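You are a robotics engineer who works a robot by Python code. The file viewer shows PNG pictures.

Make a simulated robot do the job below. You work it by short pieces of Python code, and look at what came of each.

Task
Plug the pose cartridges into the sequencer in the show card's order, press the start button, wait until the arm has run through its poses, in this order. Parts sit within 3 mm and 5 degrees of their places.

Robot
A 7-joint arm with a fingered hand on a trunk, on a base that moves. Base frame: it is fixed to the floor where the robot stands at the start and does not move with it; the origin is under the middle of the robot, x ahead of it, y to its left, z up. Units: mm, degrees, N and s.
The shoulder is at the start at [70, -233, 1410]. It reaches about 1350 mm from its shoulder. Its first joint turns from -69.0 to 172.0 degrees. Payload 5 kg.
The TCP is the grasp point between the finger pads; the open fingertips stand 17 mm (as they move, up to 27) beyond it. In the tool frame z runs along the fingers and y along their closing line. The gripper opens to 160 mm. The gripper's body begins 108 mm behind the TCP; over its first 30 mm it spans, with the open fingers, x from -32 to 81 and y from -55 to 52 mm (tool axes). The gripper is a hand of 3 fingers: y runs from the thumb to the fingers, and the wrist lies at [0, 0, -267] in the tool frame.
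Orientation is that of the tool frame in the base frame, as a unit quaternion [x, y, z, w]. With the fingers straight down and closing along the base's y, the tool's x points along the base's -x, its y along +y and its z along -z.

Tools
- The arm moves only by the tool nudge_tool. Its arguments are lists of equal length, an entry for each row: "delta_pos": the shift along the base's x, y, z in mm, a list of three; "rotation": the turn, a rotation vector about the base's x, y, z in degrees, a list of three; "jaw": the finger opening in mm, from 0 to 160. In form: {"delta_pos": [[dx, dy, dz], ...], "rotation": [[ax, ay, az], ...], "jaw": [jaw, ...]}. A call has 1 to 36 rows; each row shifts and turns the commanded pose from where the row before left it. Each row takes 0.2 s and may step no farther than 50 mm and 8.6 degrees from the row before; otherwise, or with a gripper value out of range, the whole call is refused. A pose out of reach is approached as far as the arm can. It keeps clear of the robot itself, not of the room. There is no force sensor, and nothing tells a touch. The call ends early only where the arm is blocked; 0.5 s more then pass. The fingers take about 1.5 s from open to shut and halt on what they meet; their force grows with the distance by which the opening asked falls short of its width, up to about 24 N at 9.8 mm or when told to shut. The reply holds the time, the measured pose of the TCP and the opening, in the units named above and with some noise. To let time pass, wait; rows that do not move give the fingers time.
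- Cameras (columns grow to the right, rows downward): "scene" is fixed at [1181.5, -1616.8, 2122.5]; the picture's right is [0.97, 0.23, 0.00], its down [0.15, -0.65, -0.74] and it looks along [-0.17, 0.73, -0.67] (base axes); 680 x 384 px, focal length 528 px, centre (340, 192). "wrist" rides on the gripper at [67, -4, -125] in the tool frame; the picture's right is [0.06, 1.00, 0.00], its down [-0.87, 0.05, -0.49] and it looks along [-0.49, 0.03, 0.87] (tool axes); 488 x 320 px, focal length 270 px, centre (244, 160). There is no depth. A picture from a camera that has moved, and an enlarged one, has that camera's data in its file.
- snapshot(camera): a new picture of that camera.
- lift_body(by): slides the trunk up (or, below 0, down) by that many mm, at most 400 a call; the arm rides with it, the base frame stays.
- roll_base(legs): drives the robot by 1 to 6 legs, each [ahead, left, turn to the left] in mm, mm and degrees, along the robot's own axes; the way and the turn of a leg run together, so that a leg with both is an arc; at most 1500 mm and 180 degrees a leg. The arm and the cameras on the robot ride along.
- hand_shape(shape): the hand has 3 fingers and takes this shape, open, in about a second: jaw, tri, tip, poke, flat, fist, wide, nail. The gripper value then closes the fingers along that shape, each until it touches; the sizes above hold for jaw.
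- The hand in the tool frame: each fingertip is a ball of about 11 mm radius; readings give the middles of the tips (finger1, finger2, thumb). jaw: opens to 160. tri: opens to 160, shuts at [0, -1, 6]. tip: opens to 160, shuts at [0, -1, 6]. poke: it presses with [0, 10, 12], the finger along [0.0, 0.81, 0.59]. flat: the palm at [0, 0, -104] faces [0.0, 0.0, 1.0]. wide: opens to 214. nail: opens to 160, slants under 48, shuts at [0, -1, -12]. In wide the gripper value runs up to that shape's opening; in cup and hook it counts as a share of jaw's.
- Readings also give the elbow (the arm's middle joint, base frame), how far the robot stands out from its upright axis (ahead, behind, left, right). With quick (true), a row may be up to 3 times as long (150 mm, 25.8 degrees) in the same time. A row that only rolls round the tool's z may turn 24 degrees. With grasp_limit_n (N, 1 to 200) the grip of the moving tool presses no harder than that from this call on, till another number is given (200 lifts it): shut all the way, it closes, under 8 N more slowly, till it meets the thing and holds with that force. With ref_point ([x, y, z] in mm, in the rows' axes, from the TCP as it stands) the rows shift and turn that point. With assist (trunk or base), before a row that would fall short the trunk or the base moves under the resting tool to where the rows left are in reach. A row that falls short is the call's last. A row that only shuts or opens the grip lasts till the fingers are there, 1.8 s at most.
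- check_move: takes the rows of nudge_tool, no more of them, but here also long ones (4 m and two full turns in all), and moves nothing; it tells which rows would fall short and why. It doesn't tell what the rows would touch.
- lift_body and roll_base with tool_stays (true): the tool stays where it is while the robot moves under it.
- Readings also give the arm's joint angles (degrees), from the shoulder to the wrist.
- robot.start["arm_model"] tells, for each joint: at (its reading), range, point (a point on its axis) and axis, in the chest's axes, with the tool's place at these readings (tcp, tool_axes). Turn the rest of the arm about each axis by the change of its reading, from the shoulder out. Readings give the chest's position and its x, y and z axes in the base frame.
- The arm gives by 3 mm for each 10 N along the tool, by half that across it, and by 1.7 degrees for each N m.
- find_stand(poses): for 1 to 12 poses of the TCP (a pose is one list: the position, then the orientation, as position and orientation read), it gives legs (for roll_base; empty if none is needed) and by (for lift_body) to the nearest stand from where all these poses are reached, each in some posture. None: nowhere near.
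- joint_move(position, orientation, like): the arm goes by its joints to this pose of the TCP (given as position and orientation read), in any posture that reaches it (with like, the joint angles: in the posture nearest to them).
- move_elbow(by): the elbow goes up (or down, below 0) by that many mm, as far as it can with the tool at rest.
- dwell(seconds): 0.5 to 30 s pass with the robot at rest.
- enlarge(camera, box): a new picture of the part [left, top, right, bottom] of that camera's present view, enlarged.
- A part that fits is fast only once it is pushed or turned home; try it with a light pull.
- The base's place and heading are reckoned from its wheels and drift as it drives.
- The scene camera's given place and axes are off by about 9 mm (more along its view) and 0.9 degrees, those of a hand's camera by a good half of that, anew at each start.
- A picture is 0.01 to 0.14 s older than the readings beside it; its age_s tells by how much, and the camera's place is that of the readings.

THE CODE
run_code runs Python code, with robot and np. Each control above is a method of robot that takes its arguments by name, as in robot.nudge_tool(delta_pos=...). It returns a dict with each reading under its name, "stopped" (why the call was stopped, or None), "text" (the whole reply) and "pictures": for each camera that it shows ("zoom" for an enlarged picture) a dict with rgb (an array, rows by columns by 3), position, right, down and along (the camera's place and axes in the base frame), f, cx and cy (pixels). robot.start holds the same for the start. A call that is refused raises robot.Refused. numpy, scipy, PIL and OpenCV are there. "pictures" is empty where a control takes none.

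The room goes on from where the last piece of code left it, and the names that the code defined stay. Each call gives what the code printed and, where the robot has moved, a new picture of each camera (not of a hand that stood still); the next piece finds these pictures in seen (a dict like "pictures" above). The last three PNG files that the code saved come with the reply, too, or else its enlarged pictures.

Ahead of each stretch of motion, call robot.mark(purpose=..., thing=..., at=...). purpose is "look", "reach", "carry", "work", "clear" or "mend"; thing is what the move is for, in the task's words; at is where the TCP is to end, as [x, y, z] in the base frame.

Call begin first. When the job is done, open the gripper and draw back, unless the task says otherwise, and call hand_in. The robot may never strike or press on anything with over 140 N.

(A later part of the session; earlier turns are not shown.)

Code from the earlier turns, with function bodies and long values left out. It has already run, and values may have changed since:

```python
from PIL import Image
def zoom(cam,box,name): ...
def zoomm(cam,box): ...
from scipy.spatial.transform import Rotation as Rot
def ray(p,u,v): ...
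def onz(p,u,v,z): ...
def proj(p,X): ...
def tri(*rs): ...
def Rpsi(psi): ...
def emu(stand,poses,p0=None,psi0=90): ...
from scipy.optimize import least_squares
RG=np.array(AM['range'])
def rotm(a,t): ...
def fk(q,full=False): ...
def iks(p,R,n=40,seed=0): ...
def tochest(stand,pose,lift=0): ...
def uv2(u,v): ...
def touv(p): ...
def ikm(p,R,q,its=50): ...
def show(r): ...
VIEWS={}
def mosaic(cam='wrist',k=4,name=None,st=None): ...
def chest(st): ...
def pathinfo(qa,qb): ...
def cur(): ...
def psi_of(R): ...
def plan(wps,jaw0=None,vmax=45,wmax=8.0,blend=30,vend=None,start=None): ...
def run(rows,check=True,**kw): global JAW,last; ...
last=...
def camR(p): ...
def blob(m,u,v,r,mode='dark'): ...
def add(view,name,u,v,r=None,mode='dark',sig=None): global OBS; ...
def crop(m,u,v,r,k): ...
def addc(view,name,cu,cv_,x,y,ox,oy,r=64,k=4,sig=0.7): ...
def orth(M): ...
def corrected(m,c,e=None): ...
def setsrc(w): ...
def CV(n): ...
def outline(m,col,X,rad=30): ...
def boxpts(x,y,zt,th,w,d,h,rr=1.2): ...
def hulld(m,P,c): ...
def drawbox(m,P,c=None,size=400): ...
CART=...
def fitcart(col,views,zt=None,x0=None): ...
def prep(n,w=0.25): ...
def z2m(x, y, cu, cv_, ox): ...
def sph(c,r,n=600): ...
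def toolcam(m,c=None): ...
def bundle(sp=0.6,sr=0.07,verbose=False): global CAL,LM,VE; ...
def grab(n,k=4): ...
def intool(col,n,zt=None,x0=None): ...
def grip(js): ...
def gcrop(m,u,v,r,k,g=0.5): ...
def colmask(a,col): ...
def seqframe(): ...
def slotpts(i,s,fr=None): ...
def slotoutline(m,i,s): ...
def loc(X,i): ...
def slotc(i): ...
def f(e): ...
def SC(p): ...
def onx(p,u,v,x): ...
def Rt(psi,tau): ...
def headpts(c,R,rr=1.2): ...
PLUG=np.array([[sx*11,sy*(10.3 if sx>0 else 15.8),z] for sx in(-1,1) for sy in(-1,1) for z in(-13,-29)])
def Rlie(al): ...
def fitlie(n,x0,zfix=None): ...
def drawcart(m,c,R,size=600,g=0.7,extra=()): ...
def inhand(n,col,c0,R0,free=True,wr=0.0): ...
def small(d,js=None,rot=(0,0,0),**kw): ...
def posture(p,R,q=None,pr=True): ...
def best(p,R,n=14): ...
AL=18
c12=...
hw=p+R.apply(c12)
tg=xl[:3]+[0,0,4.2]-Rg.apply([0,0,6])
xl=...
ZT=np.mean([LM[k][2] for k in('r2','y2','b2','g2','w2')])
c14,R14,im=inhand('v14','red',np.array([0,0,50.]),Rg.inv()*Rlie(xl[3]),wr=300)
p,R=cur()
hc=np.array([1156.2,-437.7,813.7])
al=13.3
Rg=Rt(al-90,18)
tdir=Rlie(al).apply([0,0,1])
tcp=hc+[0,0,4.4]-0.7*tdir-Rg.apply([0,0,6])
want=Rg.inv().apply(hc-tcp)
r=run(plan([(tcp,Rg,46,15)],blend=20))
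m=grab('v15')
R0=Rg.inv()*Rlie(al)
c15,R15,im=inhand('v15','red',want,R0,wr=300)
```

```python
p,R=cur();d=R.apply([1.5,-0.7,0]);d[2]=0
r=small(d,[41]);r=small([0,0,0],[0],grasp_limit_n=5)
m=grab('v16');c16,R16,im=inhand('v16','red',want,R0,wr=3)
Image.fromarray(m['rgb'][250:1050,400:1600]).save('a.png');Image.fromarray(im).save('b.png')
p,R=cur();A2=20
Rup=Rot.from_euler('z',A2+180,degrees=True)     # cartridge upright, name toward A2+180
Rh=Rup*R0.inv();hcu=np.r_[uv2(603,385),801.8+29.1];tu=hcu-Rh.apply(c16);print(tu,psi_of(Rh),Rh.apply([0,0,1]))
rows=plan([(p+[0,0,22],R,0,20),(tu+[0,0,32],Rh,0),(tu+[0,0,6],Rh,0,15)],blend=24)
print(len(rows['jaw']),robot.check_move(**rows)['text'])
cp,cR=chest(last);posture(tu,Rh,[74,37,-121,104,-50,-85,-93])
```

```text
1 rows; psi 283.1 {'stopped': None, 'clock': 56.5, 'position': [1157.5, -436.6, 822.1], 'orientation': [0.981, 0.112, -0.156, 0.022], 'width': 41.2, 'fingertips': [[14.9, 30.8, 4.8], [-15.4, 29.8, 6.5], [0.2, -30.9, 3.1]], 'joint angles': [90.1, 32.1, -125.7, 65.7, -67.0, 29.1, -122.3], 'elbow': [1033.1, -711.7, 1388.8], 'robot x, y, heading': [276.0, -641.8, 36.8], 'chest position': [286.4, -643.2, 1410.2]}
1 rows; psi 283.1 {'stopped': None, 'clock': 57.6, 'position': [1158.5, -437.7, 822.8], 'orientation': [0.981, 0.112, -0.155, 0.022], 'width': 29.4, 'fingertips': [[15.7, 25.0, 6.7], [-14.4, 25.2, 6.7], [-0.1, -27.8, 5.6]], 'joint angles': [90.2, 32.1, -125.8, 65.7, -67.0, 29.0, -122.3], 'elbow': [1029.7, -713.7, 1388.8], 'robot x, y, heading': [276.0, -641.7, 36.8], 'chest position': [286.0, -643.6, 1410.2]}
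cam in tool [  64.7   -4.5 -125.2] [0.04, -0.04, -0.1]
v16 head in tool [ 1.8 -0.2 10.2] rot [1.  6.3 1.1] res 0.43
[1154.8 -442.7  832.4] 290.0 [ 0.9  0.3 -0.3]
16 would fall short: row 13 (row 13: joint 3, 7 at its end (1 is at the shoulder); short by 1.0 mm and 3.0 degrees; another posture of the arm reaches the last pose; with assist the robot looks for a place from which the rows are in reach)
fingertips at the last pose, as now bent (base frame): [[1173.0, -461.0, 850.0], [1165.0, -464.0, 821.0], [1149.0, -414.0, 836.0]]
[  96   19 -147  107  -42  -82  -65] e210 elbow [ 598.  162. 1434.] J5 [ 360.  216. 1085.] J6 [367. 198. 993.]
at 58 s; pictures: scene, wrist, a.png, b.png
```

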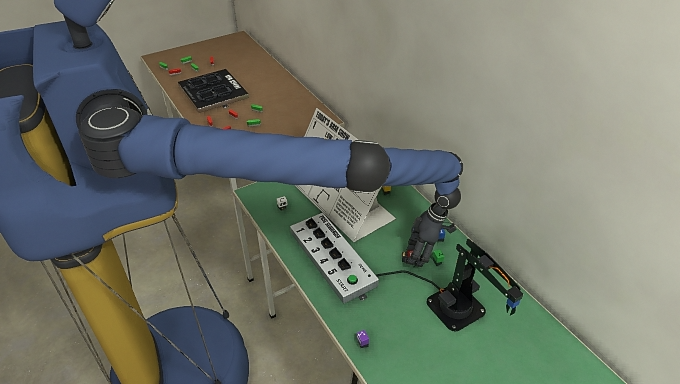

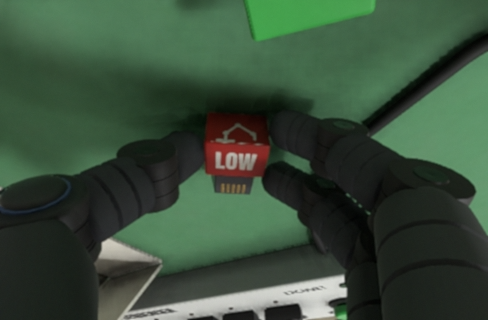

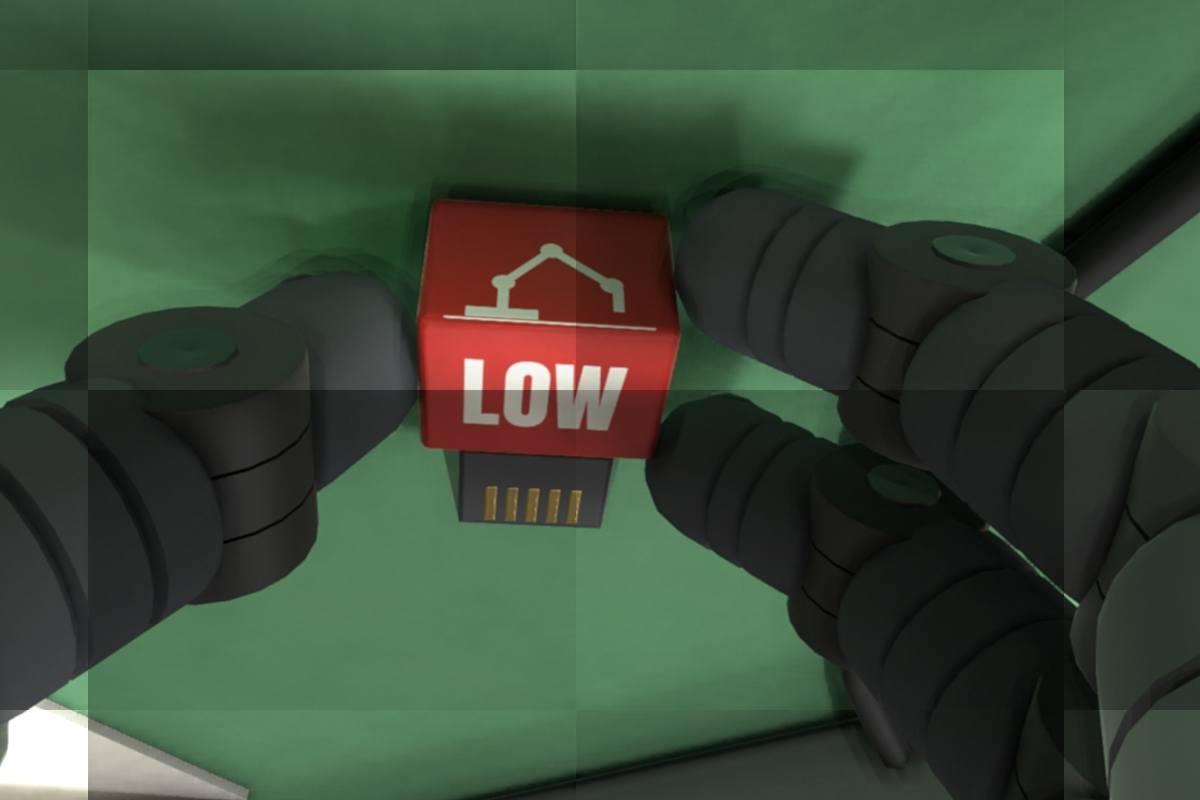

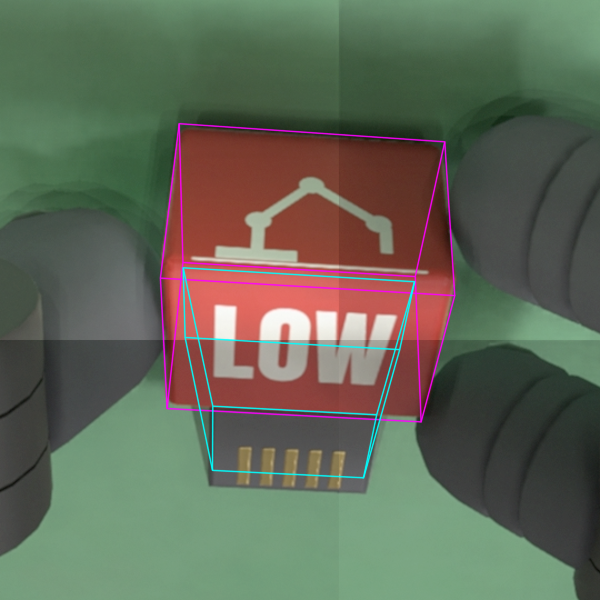

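```python
def standup(A2,lean,uv=(603,385)):
    Rup=Rot.from_euler('z',A2+180,degrees=True)*Rot.from_euler('y',-lean,degrees=True)
    Rh=Rup*R0.inv();low=(Rup.apply(PLUG))[:,2].min();tu=np.r_[uv2(*uv),801.8-low]-Rh.apply(c16)
    return tu,Rh,plan([(p+[0,0,22],R,0,20),(tu+[0,0,32],Rh,0),(tu+[0,0,2],Rh,0,15)],blend=24)
for A2 in (16,12,8,4):
    for lean in (0,6):
        tu,Rh,rows=standup(A2,lean)
        print(A2,lean,Rh.apply([0,0,100]),robot.check_move(**rows)['text'][:110].replace('\n',' '))
        q=np.array(last['joint angles']);pp=p.copy();RR=R
        for d,rv in zip(rows['delta_pos'],rows['rotation']):
            pp=pp+d;RR=Rot.from_rotvec(np.radians(rv))*RR;q,e=ikm(cR.T@(pp-cp),cR.T@RR.as_matrix(),q,10)
        P,_,pts,axs=fk(q,True);Wp=pts@cR.T+cp
        print('    ',np.round(q).astype(int),round(e),'elbow',np.r_[touv(Wp[3]),Wp[3][2]].round(),'J5',np.r_[touv(Wp[4]),Wp[4][2]].round(),'J6',np.r_[touv(Wp[5]),Wp[5][2]].round())
c=CV('v14');print('cable',[touv(onz(c,u,v,805)) for u,v in[(1228,640),(1690,160),(1240,860)]],'card',touv(LM['cardBR']),touv(LM['cardTR']))
```

```text
16 0 [ 91.4  26.2 -30.9] would fall short: row 13 (row 13: joint 3 at its end (1 is at the shoulder); short by 1.0 mm and 5.0 degrees; 
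     [  92   28 -147  106  -25  -85  -91] 96 elbow [ 677.  120. 1395.] J5 [ 448.  198. 1045.] J6 [426. 188. 953.]
16 6 [ 87.8  25.2 -40.7] every row is in reach fingertips at the last pose, as now bent (base frame): [[1172.0, -462.0, 846.0], [1161.0
     [  85   41 -146  107   26  -77 -153] 0 elbow [ 777.   31. 1343.] J5 [555. 121. 991.] J6 [483. 161. 945.]
12 0 [ 93.   19.8 -30.9] every row is in reach fingertips at the last pose, as now bent (base frame): [[1169.0, -462.0, 846.0], [1160.0
     [  86   33 -143  104  -36  -87  -90] 0 elbow [ 715.   89. 1347.] J5 [ 475.  181. 1008.] J6 [462. 161. 917.]
12 6 [ 89.4  19.  -40.7] every row is in reach fingertips at the last pose, as now bent (base frame): [[1171.0, -462.0, 846.0], [1159.0
     [  86   39 -140  107  -13  -81 -118] 0 elbow [ 762.   47. 1353.] J5 [ 515.  164. 1026.] J6 [468. 170. 945.]
8 0 [ 94.2  13.2 -30.9] every row is in reach fingertips at the last pose, as now bent (base frame): [[1168.0, -463.0, 846.0], [1159.0
     [  79   37 -130  102  -44  -89  -92] 0 elbow [ 742.   56. 1301.] J5 [ 466.  193. 1006.] J6 [447. 172. 917.]
8 6 [ 90.5  12.7 -40.7] every row is in reach fingertips at the last pose, as now bent (base frame): [[1169.0, -463.0, 846.0], [1157.0
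     [  80   41 -127  105  -38  -83 -101] 0 elbow [ 766.   36. 1311.] J5 [ 484.  192. 1033.] J6 [453. 180. 945.]
4 0 [ 94.9   6.6 -30.9] every row is in reach fingertips at the last pose, as now bent (base frame): [[1166.0, -463.0, 846.0], [1157.0
     [  72   40 -117  101  -47  -93  -96] 0 elbow [ 758.   24. 1253.] J5 [ 462.  202. 1004.] J6 [433. 183. 917.]
4 6 [ 91.1   6.4 -40.7] every row is in reach fingertips at the last pose, as now bent (base frame): [[1168.0, -463.0, 846.0], [1155.0
     [  71   43 -112  103  -49  -87  -99] 0 elbow [ 775.    6. 1254.] J5 [ 472.  207. 1032.] J6 [439. 191. 945.]
cable [array([624.2, 311.4]), array([711.1, 378.3]), array([600.9, 226.2])] card [438.6 255.2] [421.1 406. ]
at 58 s; pictures: scene, wrist
```

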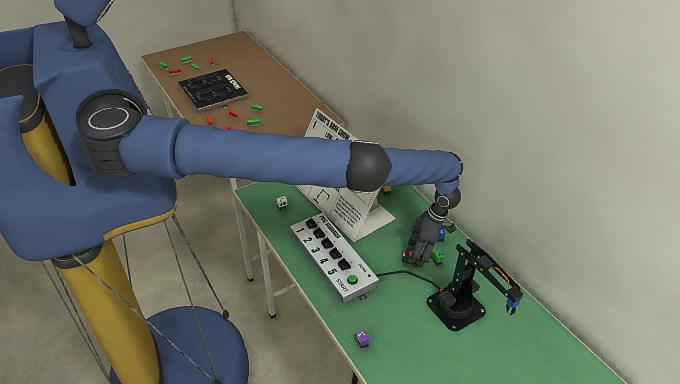

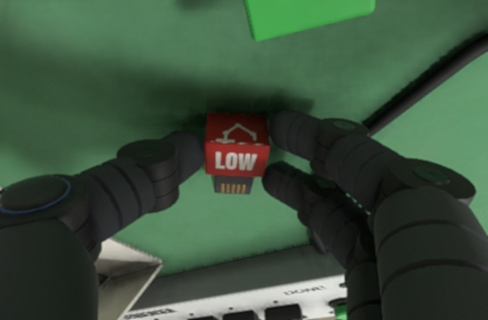

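```python
tu,Rh,_=standup(8,3)
robot.mark(purpose='mend',thing='LOW cartridge: stand it upright',at=tu.tolist())
r=run(plan([(p+[0,0,22],R,0,20),(tu+[0,0,32],Rh,0),(tu+[0,0,5],Rh,0,15)],blend=24))
if r:
    m=grab('v17');c17,R17,im=inhand('v17','red',c16,R0,wr=300)
    pp,RR=cur();print(pp+RR.apply(c17),tu)
    Image.fromarray(m['rgb']).save('a.png');Image.fromarray(im).save('b.png');z=zoom('scene',[375,225,445,280],'z.png')
```

```text
15 rows; psi 278.1 {'stopped': None, 'clock': 61.7, 'position': [1152.2, -440.9, 837.5], 'orientation': [0.824, 0.059, 0.563, -0.039], 'width': 28.3, 'fingertips': [[15.0, 24.8, 5.8], [-14.8, 23.6, 6.9], [-0.2, -26.4, 4.8]], 'joint angles': [78.1, 38.1, -124.5, 103.3, -56.9, -87.0, -83.8], 'elbow': [1025.1, -777.4, 1295.0], 'robot x, y, heading': [276.0, -641.7, 36.8], 'chest position': [285.0, -643.0, 1409.7]}
cam in tool [  65.9   -4.3 -124.4] [0.14, -0.03, -0.23]
v17 head in tool [ 1.9 -0.3 10.9] rot [0. 0. 0.] res 0.56
[1163.  -439.1  835.3] [1154.3 -440.6  833.3]
z.png (384, 680, 3) {'position': array([ 1181.5, -1616.9,  2122.5]), 'right': array([1. , 0.2, 0. ]), 'down': array([ 0.2, -0.7, -0.7]), 'along': array([-0.2,  0.7, -0.7]), 'f': 3683.0, 'cx': -148.7, 'cy': -230.4, 'age_s': 0.131}
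at 62 s; pictures: scene, wrist, a.png, b.png, z.png
```

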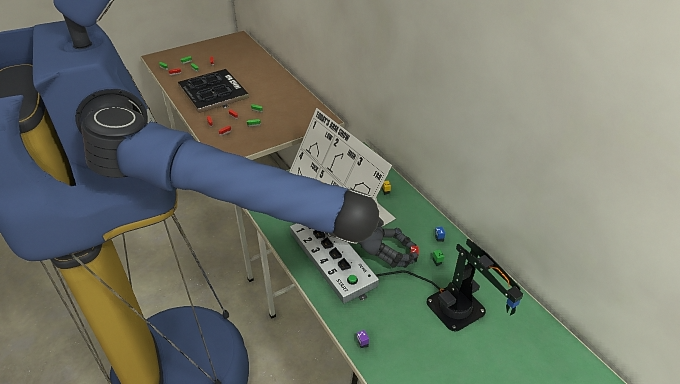

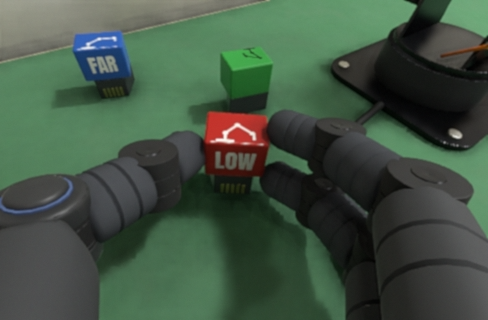

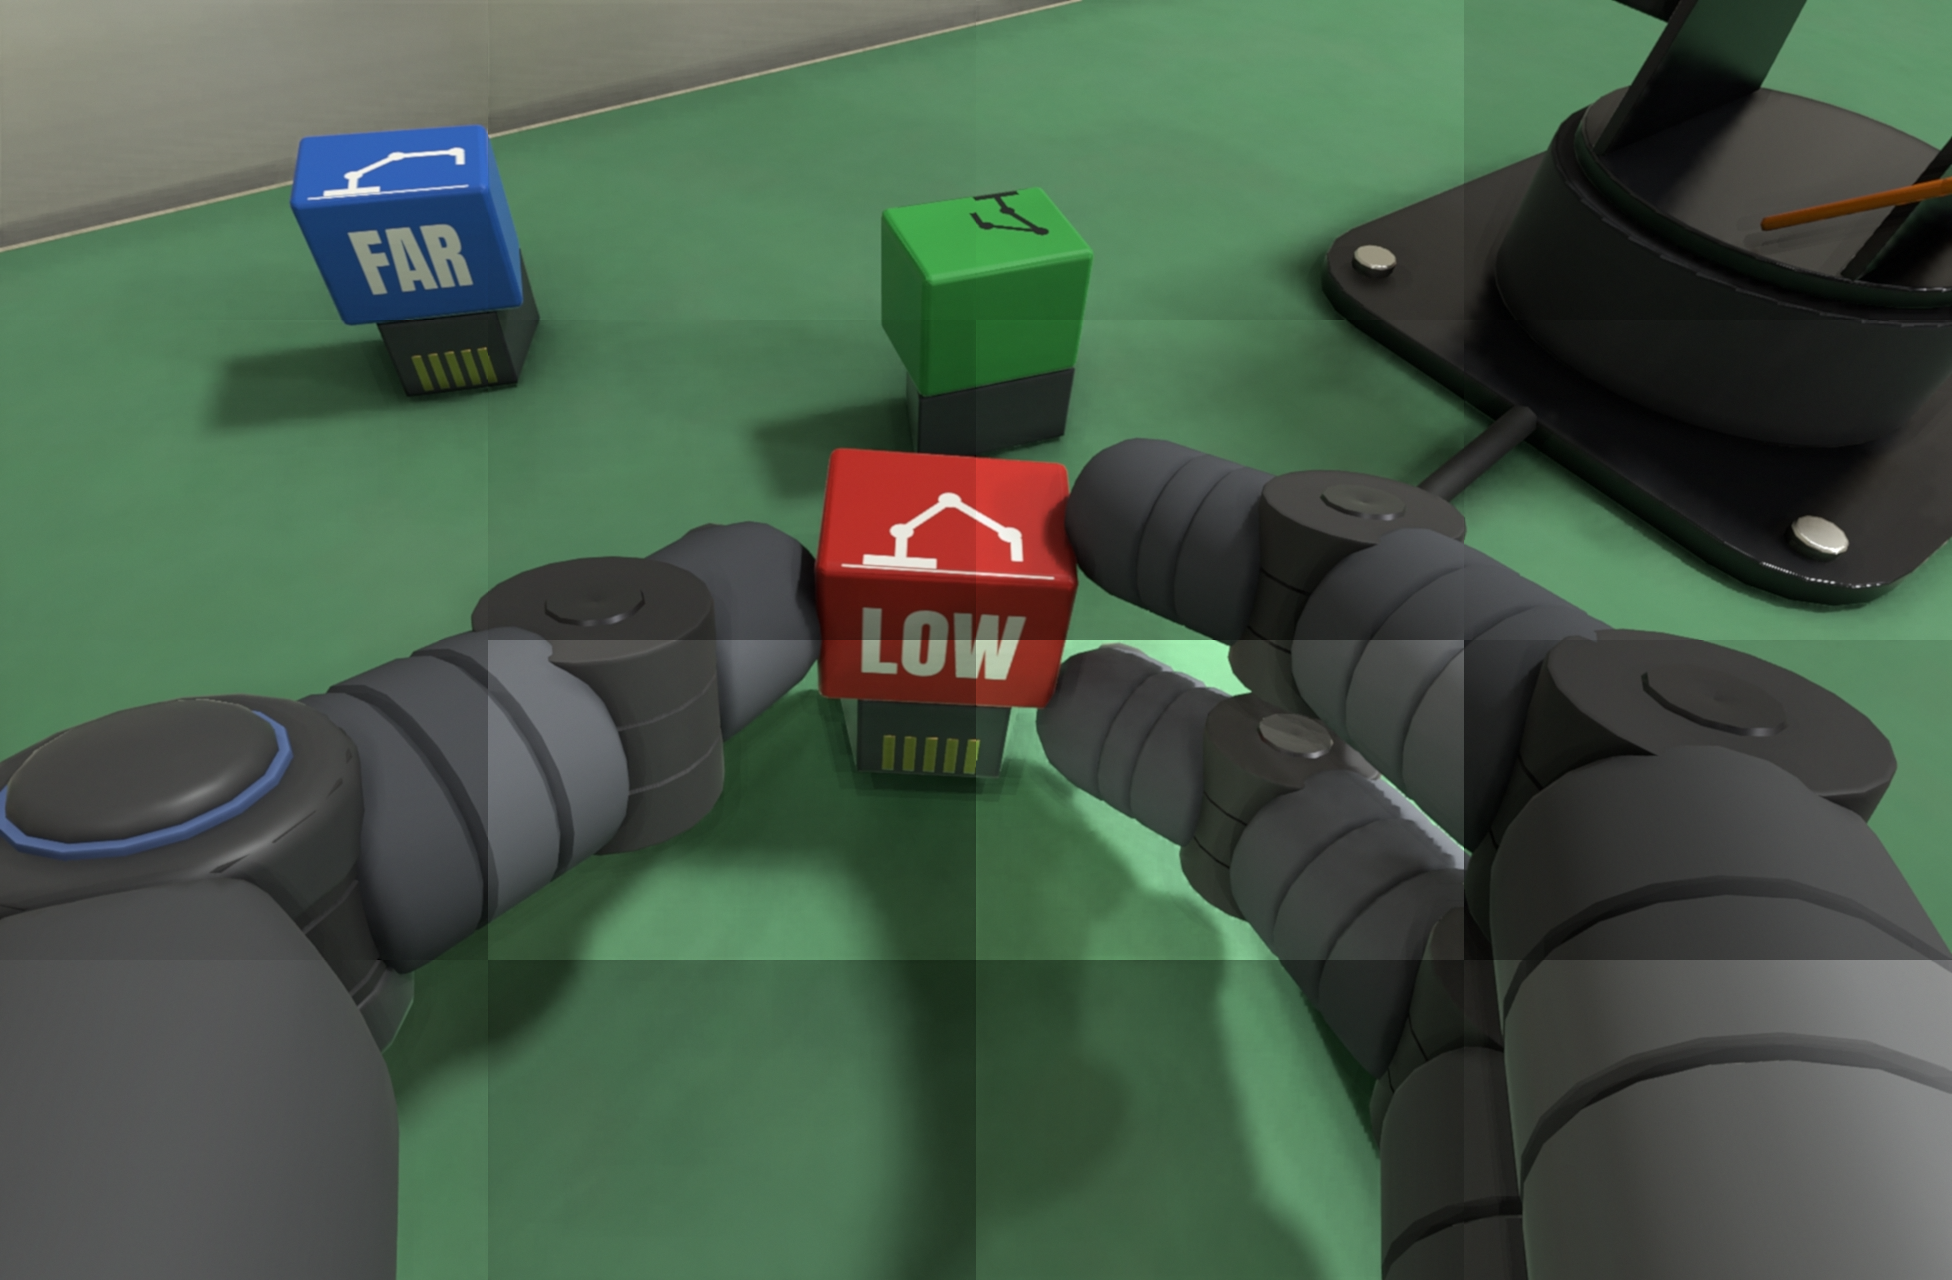

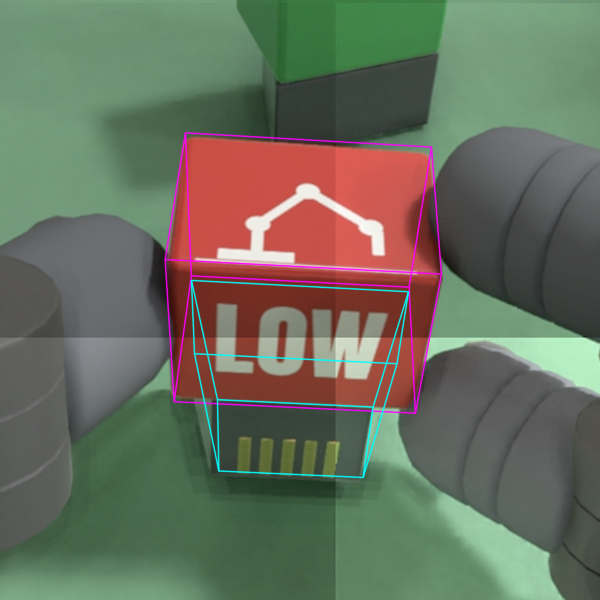

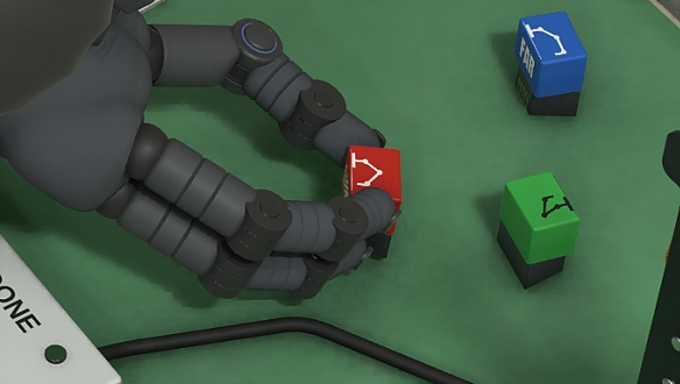

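```python
for n,(x,y) in dict(g1=(1006,210),g2=(1041,231),g3=(984,226),b1=(352,176),b2=(397,157),b3=(456,153),sC=(1374,258),sB=(1819,535)).items(): add('v17',n,x,y,sig=1.5)
bundle();c=CV('v17');T=toolcam(VIEWS['v17'])
hw=c['position']+camR(c)@camR(T).T@(c17-T['position']);print('head',hw,'green top',LM['g2'],'blue',LM['b2'])
gap=hw[2]-29.6-(np.mean([LM['g2'][2],LM['b2'][2]])-42);print(gap)
pp,RR=cur()
robot.mark(purpose='mend',thing='LOW cartridge: stand it upright',at=(pp-[0,0,4]).tolist())
r=small([0,0,-float(np.clip(gap+0.7,2.5,5))],[0,0])
r=small([0,0,0],[36,52])
m=grab('v18');CART['red']=np.r_[hw[:2],844,188];CART['red'],im=fitcart('red',['v18'])
Image.fromarray(m['rgb'][100:1000,300:1600]).save('a.png')
```

```text
cal [ 1.96 -3.26  5.    0.03  0.63  0.19  0.  ] sd [0.43 0.44 0.86 0.07 0.07 0.08 0.  ] rms 0.28 cost 19.5
head [1163.5 -438.5  835.2] green top [1244.6 -441.2  842.3] blue [1238.9 -325.5  841.9]
5.475720076357447
2 rows; psi 278.3 {'stopped': None, 'clock': 62.3, 'position': [1153.3, -438.7, 834.0], 'orientation': [0.823, 0.06, 0.564, -0.04], 'width': 28.1, 'fingertips': [[15.0, 24.8, 5.8], [-14.8, 23.6, 6.9], [-0.2, -26.4, 4.8]], 'joint angles': [78.1, 37.6, -125.0, 102.9, -56.6, -87.0, -83.5], 'elbow': [1024.0, -775.1, 1295.3], 'robot x, y, heading': [276.0, -641.7, 36.8], 'chest position': [285.1, -642.7, 1409.8]}
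2 rows; psi 278.3 {'stopped': None, 'clock': 63.9, 'position': [1153.1, -438.7, 834.1], 'orientation': [0.823, 0.06, 0.563, -0.04], 'width': 51.7, 'fingertips': [[15.4, 36.1, 7.0], [-15.8, 37.0, 5.1], [0.3, -38.4, 4.1]], 'joint angles': [78.1, 37.6, -125.0, 102.9, -56.6, -86.9, -83.5], 'elbow': [1024.0, -775.1, 1295.3], 'robot x, y, heading': [276.0, -641.7, 36.8], 'chest position': [285.0, -642.9, 1409.8]}
cam in tool [  63.8   -4.1 -125.3] [0.04, 0.0, -0.01]
red ['v18'] [1163.7 -435.9  841.6  189.2] rms 0.41
at 64 s; pictures: scene, wrist, a.png
```

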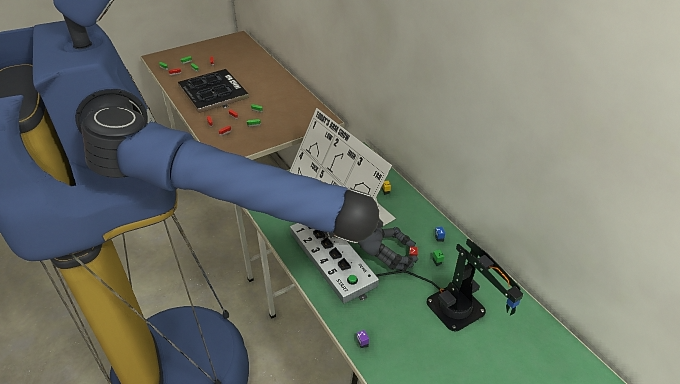

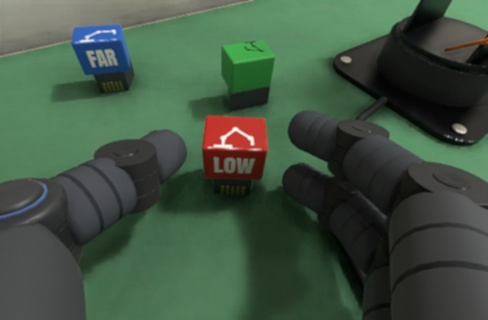

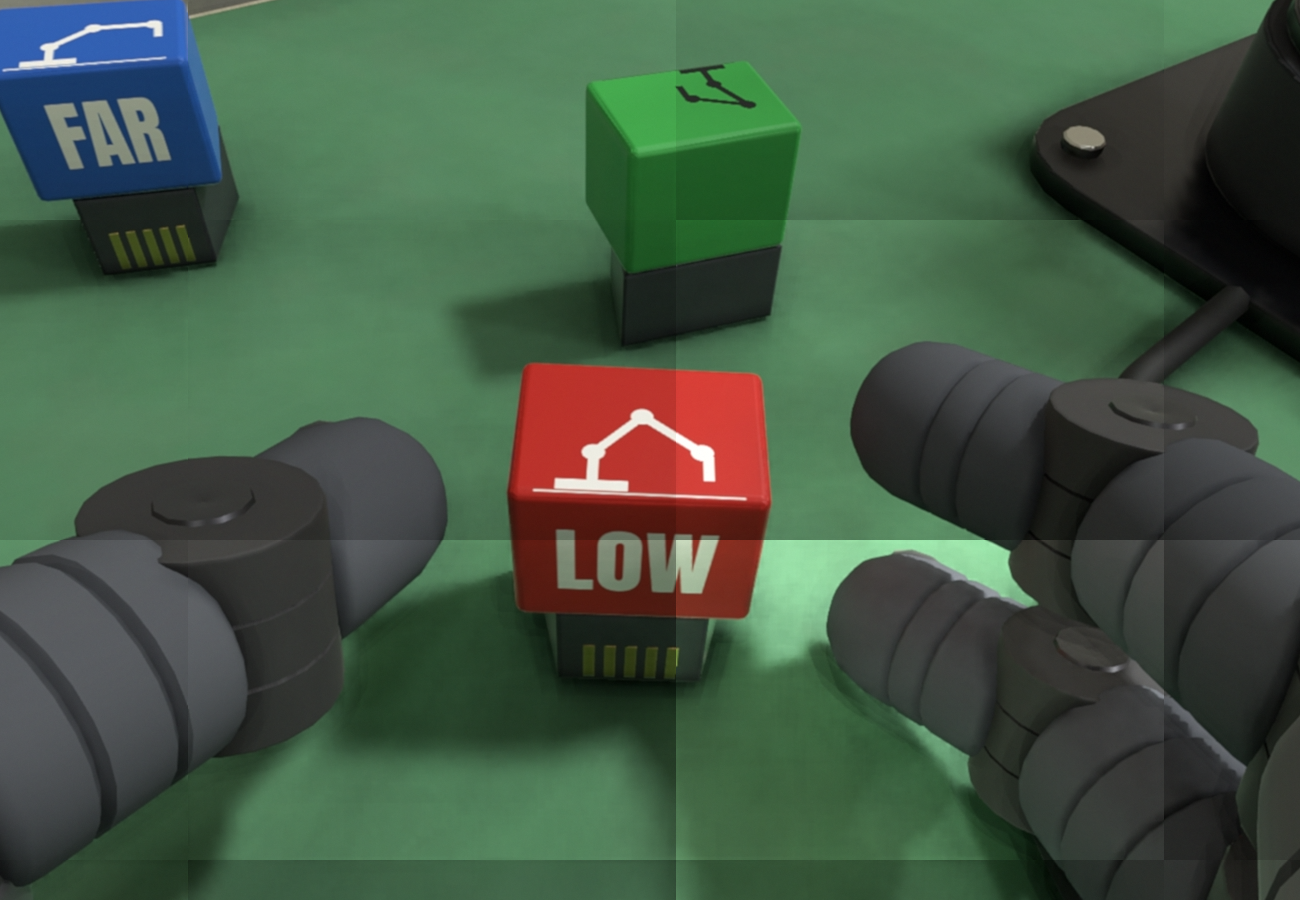

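```python
def Rup(th): return Rot.from_euler('z',th,degrees=True)
def gpose(col,psi,tau,depth=13.5):
    Rg=Rt(psi,tau);return np.array(CART[col][:3])-[0,0,depth]-Rg.apply([0,0,6]),Rg
pp,RR=cur();tg,Rg=gpose('red',CART['red'][3],28)
robot.mark(purpose='mend',thing='LOW cartridge: grip it for the slot',at=tg.tolist())
r=run(plan([(pp+[-8,0,48],RR,52,30),(tg-Rg.apply([0,0,48]),Rg,48)],blend=24))
if r:
    m=grab('v19');CART['red'],im=fitcart('red',['v19'],zt=842.0);x,_=fitcart('red',['v19']);Image.fromarray(m['rgb']).save('a.png')
```

```text
19 rows; psi 190.7 {'stopped': None, 'clock': 69.9, 'position': [1169.4, -459.0, 871.6], 'orientation': [0.755, -0.618, -0.152, -0.159], 'width': 48.4, 'fingertips': [[15.2, 35.8, 7.2], [-14.4, 34.7, 5.6], [-0.3, -36.0, 5.1]], 'joint angles': [36.1, -14.1, 49.9, 94.2, -23.8, -115.4, -171.8], 'elbow': [680.6, -493.0, 979.4], 'robot x, y, heading': [276.0, -641.7, 36.8], 'chest position': [283.3, -642.9, 1410.1]}
cam in tool [  67.1   -2.1 -124.6] [-0.03, -0.12, -0.22]
red ['v19'] [1162.9 -436.3  842.   189.6] rms 1.02
red ['v19'] [1163.1 -437.4  843.3  189.3] rms 0.59
at 70 s; pictures: scene, wrist, a.png
```

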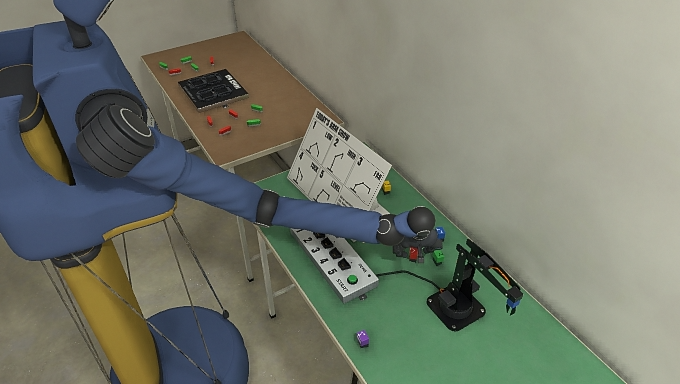

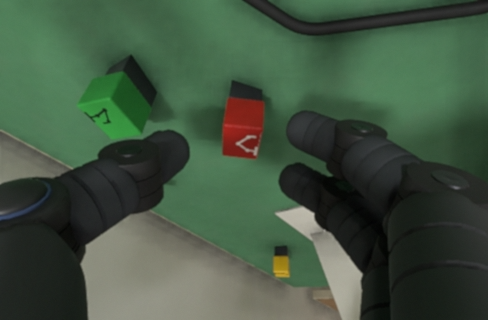

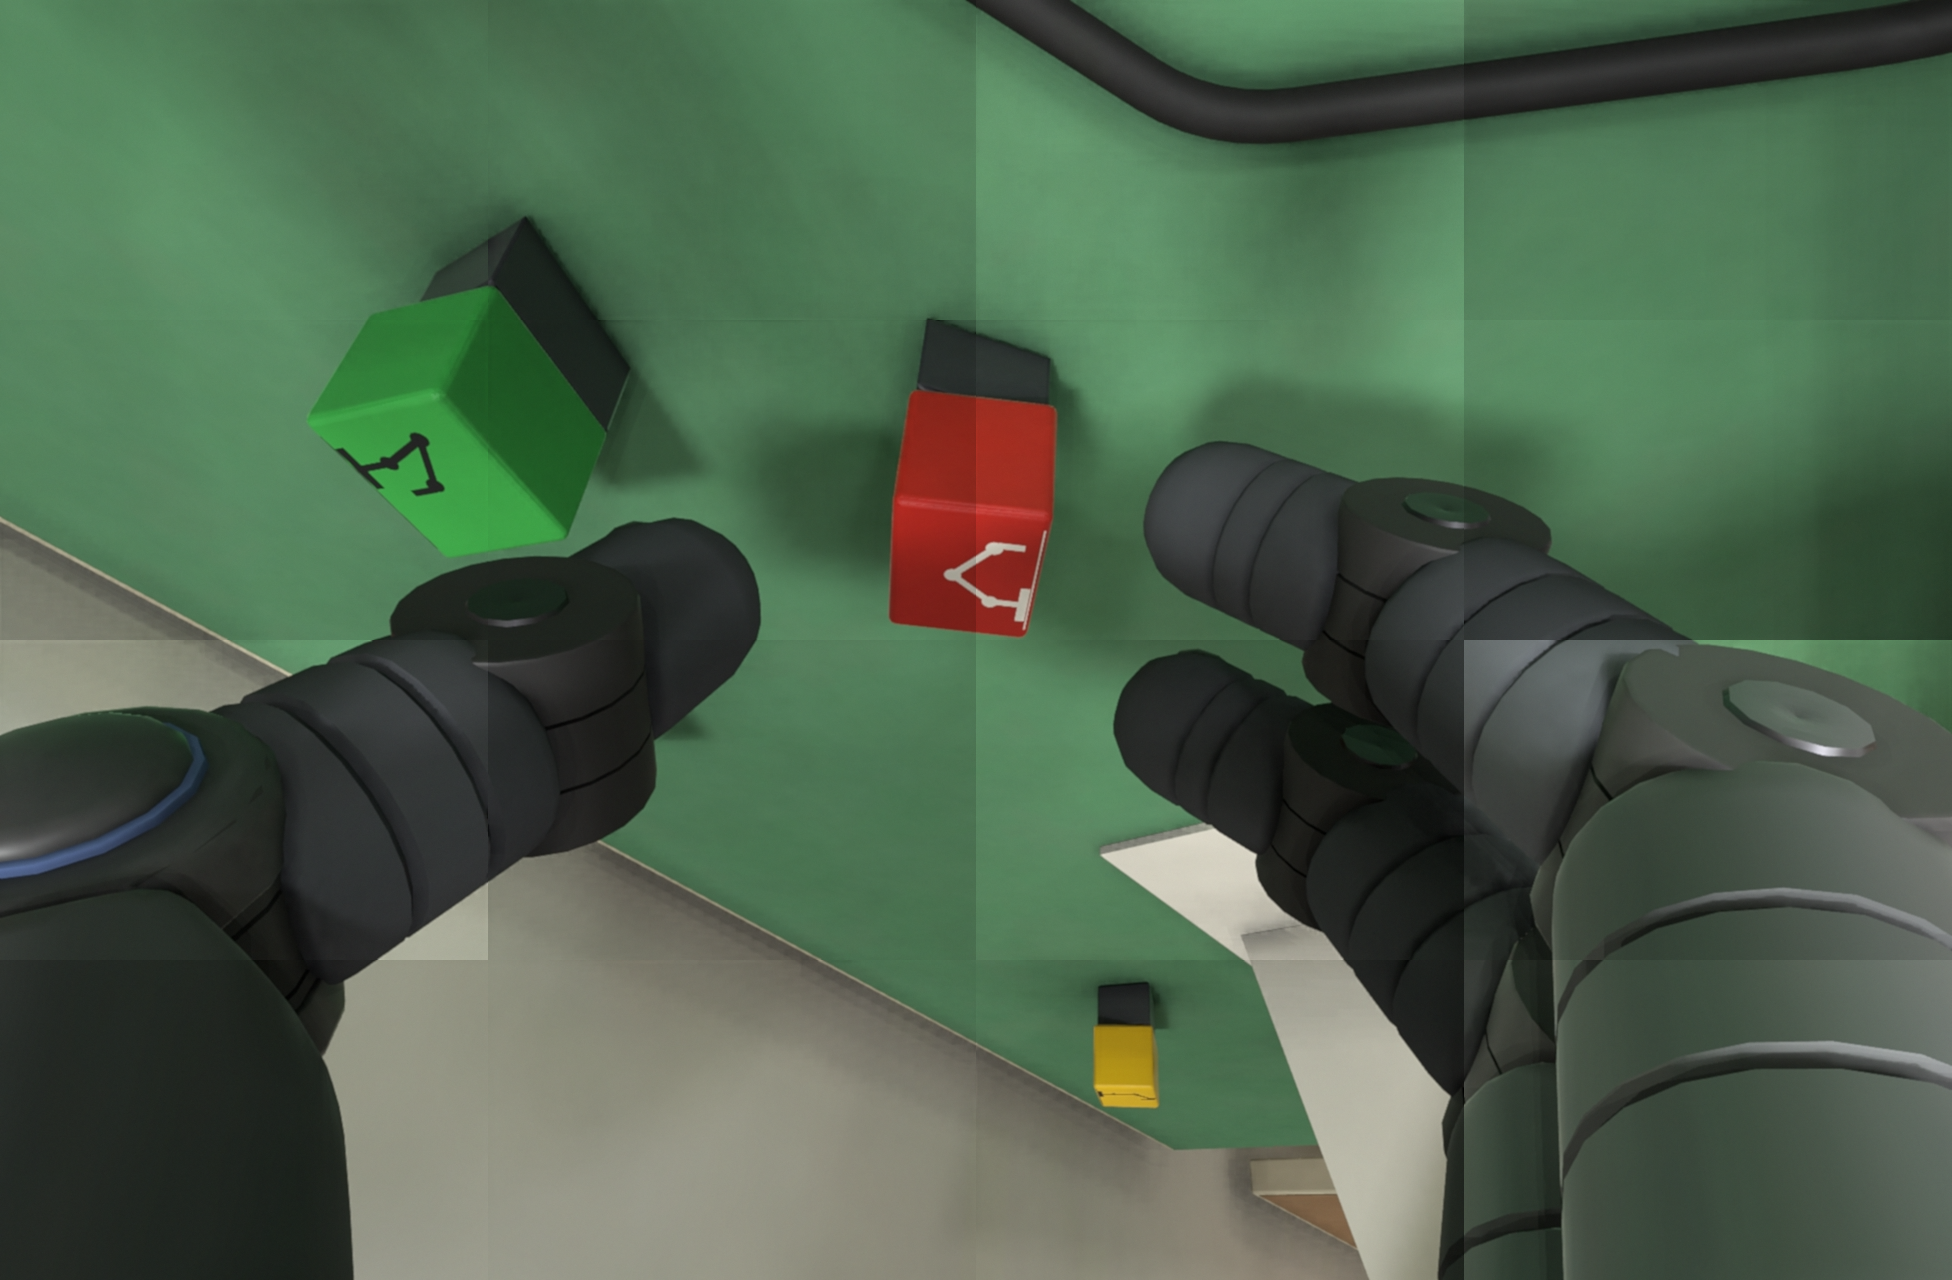

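```python
S1=robot.snapshot(camera='scene')['pictures']['scene']
z=zoomm('scene',[270,95,540,350]);Image.fromarray(z['rgb']).resize((1360,768),Image.BICUBIC).save('a.png')
print('cardTR',proj(SC(z),LM['cardTR'])*2,'white',proj(SC(z),CART['white'][:3])*2)
c=CV('v19');print('standR',proj(c,LM['standR']),'g2',proj(c,LM['g2']))
cp,cR=chest(last);qa=np.array(last['joint angles'])
def uvz(X): return np.r_[touv(X),X[2]].round()
def sim(qa,qb,lift=0,n=11):
    for s in np.linspace(0,1,n):
        p,R,pts,_=fk(qa+(qb-qa)*s,True);Wp=pts@cR.T+cp+[0,0,lift]
        print('tcp',uvz(cR@p+cp+[0,0,lift]),'J6',uvz(Wp[5]),'J5',uvz(Wp[4]),'elbow',uvz(Wp[3]))
pp,RR=cur()
qb=posture(pp+[0,0,0],RR,[82,45,-110,95,-50,10,-30]);print(pathinfo(qa,qb));sim(qa,qb)
for d,rv in [([0,0,150],[0,0,0]),([-150,-150,150],[0,0,0]),([0,0,100],[0,0,30]),([0,0,100],[0,0,-30])]:
    print(d,rv,robot.check_move(delta_pos=[d],rotation=[rv],jaw=[48])['text'][:160].replace('\n',' '))
```

```text
cardTR [640.8 214.5] white [309.1 313.9]
standR [1101.5  857.3] g2 [422.9 440.3]
[  80   59 -102   91  -47    6  -33] e0 elbow [ 867. -103. 1349.] J5 [ 731.  271. 1199.] J6 [ 709.  302. 1112.]
(np.float64(0.0), np.float64(646.9709551125317), np.float64(871.5304032600003), np.float64(76.538643920048))
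tcp [615. 371. 877.] J6 [ 702.  296. 1119.] J5 [ 651.  232. 1072.] elbow [305.   2. 979.]
tcp [ 660.  497. 1038.] J6 [ 672.  360. 1267.] J5 [ 648.  294. 1204.] elbow [ 374.   37. 1005.]
tcp [ 647.  589. 1201.] J6 [ 612.  397. 1383.] J5 [ 619.  333. 1314.] elbow [ 440.   62. 1038.]
tcp [ 585.  649. 1331.] J6 [ 540.  417. 1455.] J5 [ 575.  356. 1392.] elbow [ 505.   78. 1077.]
tcp [ 498.  682. 1401.] J6 [ 474.  429. 1480.] J5 [ 531.  370. 1433.] elbow [ 567.   85. 1119.]
tcp [ 414.  695. 1400.] J6 [ 428.  436. 1462.] J5 [ 499.  378. 1439.] elbow [ 626.   80. 1162.]
tcp [ 364.  689. 1334.] J6 [ 416.  439. 1412.] J5 [ 491.  382. 1416.] elbow [ 683.   65. 1206.]
tcp [ 364.  661. 1224.] J6 [ 442.  435. 1341.] J5 [ 512.  379. 1372.] elbow [ 736.   39. 1248.]
tcp [ 419.  604. 1094.] J6 [ 506.  416. 1262.] J5 [ 563.  364. 1317.] elbow [ 785.    2. 1286.]
tcp [512. 509. 971.] J6 [ 600.  373. 1183.] J5 [ 639.  330. 1257.] elbow [ 830.  -45. 1321.]
tcp [621. 375. 872.] J6 [ 709.  302. 1112.] J5 [ 731.  271. 1199.] elbow [ 867. -103. 1349.]
[0, 0, 150] [0, 0, 0] would fall short: row 1 (row 1: joint 6, 7 at its end (1 is at the shoulder); short by 147.0 mm and 0.0 degrees; another posture of the arm reaches the last pos
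[-150, -150, 150] [0, 0, 0] would fall short: row 1 (row 1: joint 6, 7 at its end (1 is at the shoulder); short by 258.0 mm and 0.0 degrees; another posture of the arm reaches the last pos
[0, 0, 100] [0, 0, 30] would fall short: row 1 (row 1: joint 6, 7 at its end (1 is at the shoulder); short by 100.0 mm and 29.0 degrees; another posture of the arm reaches the last po
[0, 0, 100] [0, 0, -30] every row is in reach fingertips at the last pose, as now bent (base frame): [[1133.0, -458.0, 958.0], [1141.0, -433.0, 972.0], [1204.0, -470.0, 970.0]]
at 70 s; pictures: scene, wrist, a.png
```

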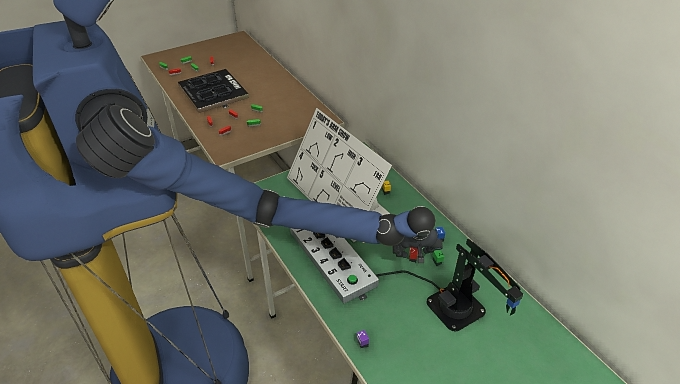

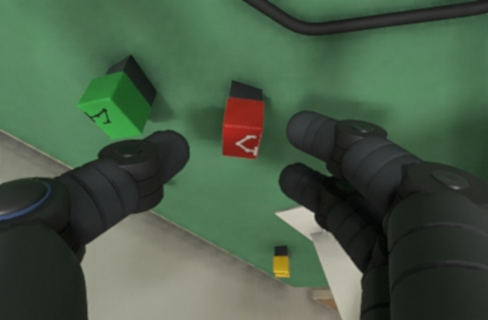

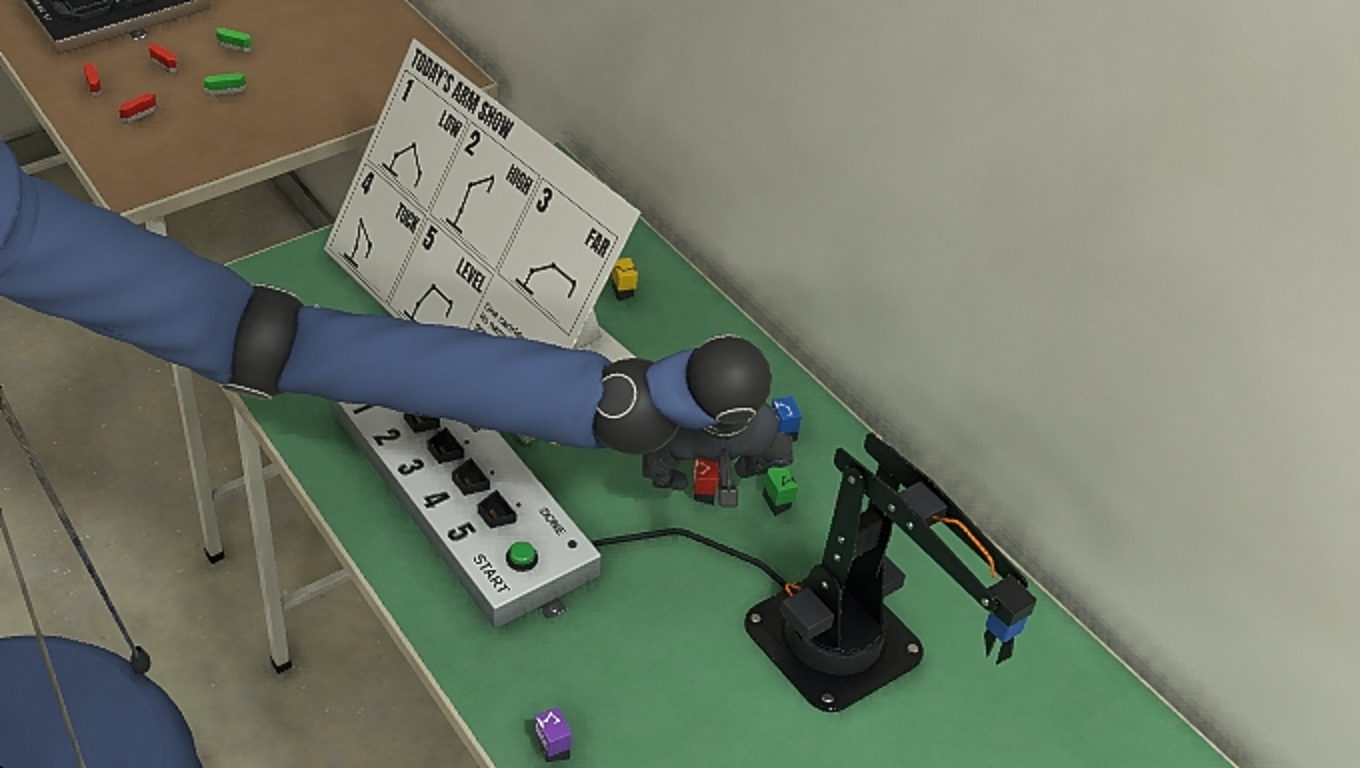

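```python
tg,Rg=gpose('red',189.4,28);ph=tg-Rg.apply([0,0,50])
qb=posture(ph,Rg,[82,45,-110,95,-50,10,-30])
N=14
def res(x):
    Q=np.vstack([qa,x.reshape(-1,7),qb]);r=[(np.diff(Q,axis=0)*[1,1,0.7,1,1,1,0.7]).ravel()/10];P=[];Rs=[]
    for i,q in enumerate(Q):
        p,R,pts,_=fk(q,True);p=cR@p+cp;P.append(p);Rs.append(R);w=touv(p);W6=cR@pts[5]+cp;w6=touv(W6)
        if 0<i<len(Q)-1:
            zmin=min(940,870+35*min(i,len(Q)-1-i))
            r.append(np.array([max(0,zmin-p[2]),max(0,w[1]-440),max(0,545-w[0]),max(0,w[0]-680),max(0,1020-W6[2]),max(0,w6[0]-720)])/3)
            r.append(np.maximum(0,min(12,4*i)-np.minimum(q-RG[:,0],RG[:,1]-q)))
    r.append(np.diff(P,axis=0).ravel()/25)
    r.append(np.array([np.degrees(Rot.from_matrix(Rs[i+1]@Rs[i].T).as_rotvec()) for i in range(len(Q)-1)]).ravel()/12)
    return np.concatenate(r)
s=least_squares(res,np.linspace(qa,qb,N+1)[1:-1].ravel(),max_nfev=60);QP=np.vstack([qa,s.x.reshape(-1,7),qb])
PP=[];RP=[]
for q in QP:
    p,R,pts,_=fk(q,True);Wp=pts@cR.T+cp;PP.append(cR@p+cp);RP.append(Rot.from_matrix(orth(cR@R)))
    print(np.round(q).astype(int),'tcp',uvz(PP[-1]),'J6',uvz(Wp[5]),'J5',uvz(Wp[4]),'elb',uvz(Wp[3]),'z',(cR@R)[:,2]*100)
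pp,RR=cur();off=pp-PP[0]
wps=[(PP[i]+off*(1-i/N),RP[i],48) for i in range(1,N+1)]
rows=plan(wps,blend=20);print(len(rows['jaw']))
def probe(rows,extra):
    rw={k:list(v) for k,v in rows.items()}
    for d,rv in extra: rw['delta_pos'].append(d);rw['rotation'].append(rv);rw['jaw'].append(rw['jaw'][-1])
    return robot.check_move(**rw)['text'][:130].replace('\n',' ')
if len(rows['jaw'])<=35: print(probe(rows,[]));print(probe(rows,[([0,0,150],[0,0,60])]))
```

```text
[  80   60 -101   90  -46   10  -32] e0 elbow [ 871. -111. 1349.] J5 [ 745.  267. 1199.] J6 [ 724.  299. 1113.]
[  36  -14   50   94  -24 -115 -172] tcp [615. 371. 877.] J6 [ 702.  296. 1119.] J5 [ 651.  232. 1072.] elb [305.   2. 979.] z [ -2.6  42.6 -90.4]
[  31  -12   39   99  -28 -110 -160] tcp [618. 386. 908.] J6 [ 651.  297. 1157.] J5 [ 622.  226. 1102.] elb [318. -32. 951.] z [ 15.5  32.2 -93.4]
[  27   -7   28  103  -32 -104 -148] tcp [620. 400. 940.] J6 [ 604.  291. 1182.] J5 [ 599.  217. 1124.] elb [354. -69. 925.] z [ 33.5  24.4 -91. ]
[  22    0   19  105  -36  -96 -135] tcp [620. 410. 940.] J6 [ 571.  283. 1169.] J5 [ 591.  206. 1118.] elb [ 412. -115.  903.] z [ 47.1  20.3 -85.9]
[  19    9   10  106  -40  -88 -122] tcp [620. 419. 940.] J6 [ 552.  271. 1152.] J5 [ 593.  195. 1115.] elb [ 489. -156.  898.] z [ 57.4  20.3 -79.3]
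[  17   19    1  107  -44  -80 -108] tcp [620. 425. 940.] J6 [ 547.  259. 1136.] J5 [ 605.  187. 1119.] elb [ 576. -186.  916.] z [ 63.7  23.9 -73.3]
[ 18  30  -8 107 -47 -71 -94] tcp [619. 429. 940.] J6 [ 554.  249. 1126.] J5 [ 622.  184. 1131.] elb [ 664. -203.  958.] z [ 65.4  29.6 -69.7]
[ 22  40 -17 107 -50 -61 -81] tcp [619. 430. 940.] J6 [ 570.  243. 1124.] J5 [ 641.  187. 1151.] elb [ 741. -205. 1018.] z [ 62.8  35.7 -69.1]
[ 28  48 -28 106 -52 -51 -70] tcp [619. 428. 940.] J6 [ 592.  243. 1131.] J5 [ 659.  194. 1175.] elb [ 799. -198. 1086.] z [ 56.7  41.  -71.4]
[ 36  55 -39 105 -53 -41 -61] tcp [619. 422. 940.] J6 [ 615.  247. 1141.] J5 [ 675.  203. 1199.] elb [ 838. -187. 1150.] z [ 48.2  44.8 -75.3]
[ 45  59 -51 103 -53 -30 -53] tcp [620. 415. 940.] J6 [ 639.  254. 1152.] J5 [ 691.  213. 1219.] elb [ 861. -177. 1207.] z [ 38.2  47.3 -79.4]
[ 54  62 -62 101 -53 -20 -47] tcp [620. 406. 940.] J6 [ 663.  263. 1161.] J5 [ 708.  224. 1234.] elb [ 875. -167. 1255.] z [ 27.4  49.  -82.8]
[ 64  63 -74  99 -52  -9 -41] tcp [621. 396. 940.] J6 [ 686.  272. 1167.] J5 [ 723.  235. 1244.] elb [ 882. -157. 1296.] z [ 16.2  50.  -85.1]
[ 72  62 -87  94 -49   0 -37] tcp [621. 384. 908.] J6 [ 706.  286. 1141.] J5 [ 736.  251. 1224.] elb [ 879. -137. 1323.] z [  4.1  48.6 -87.3]
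[  80   60 -101   90  -46   10  -32] tcp [622. 371. 878.] J6 [ 724.  299. 1113.] J5 [ 745.  267. 1199.] elb [ 871. -111. 1349.] z [ -7.7  46.3 -88.3]
14
would fall short: row 9, 10, 11, 12, 13, 14 (row 9: the arm would meet the robot's body; short by 4.0 mm and 4.0 degrees; another 
would fall short: row 9, 10, 11, 12, 13, 14, 15 (row 9: the arm would meet the robot's body; short by 4.0 mm and 4.0 degrees; anot
at 70 s; pictures: scene, wrist
```

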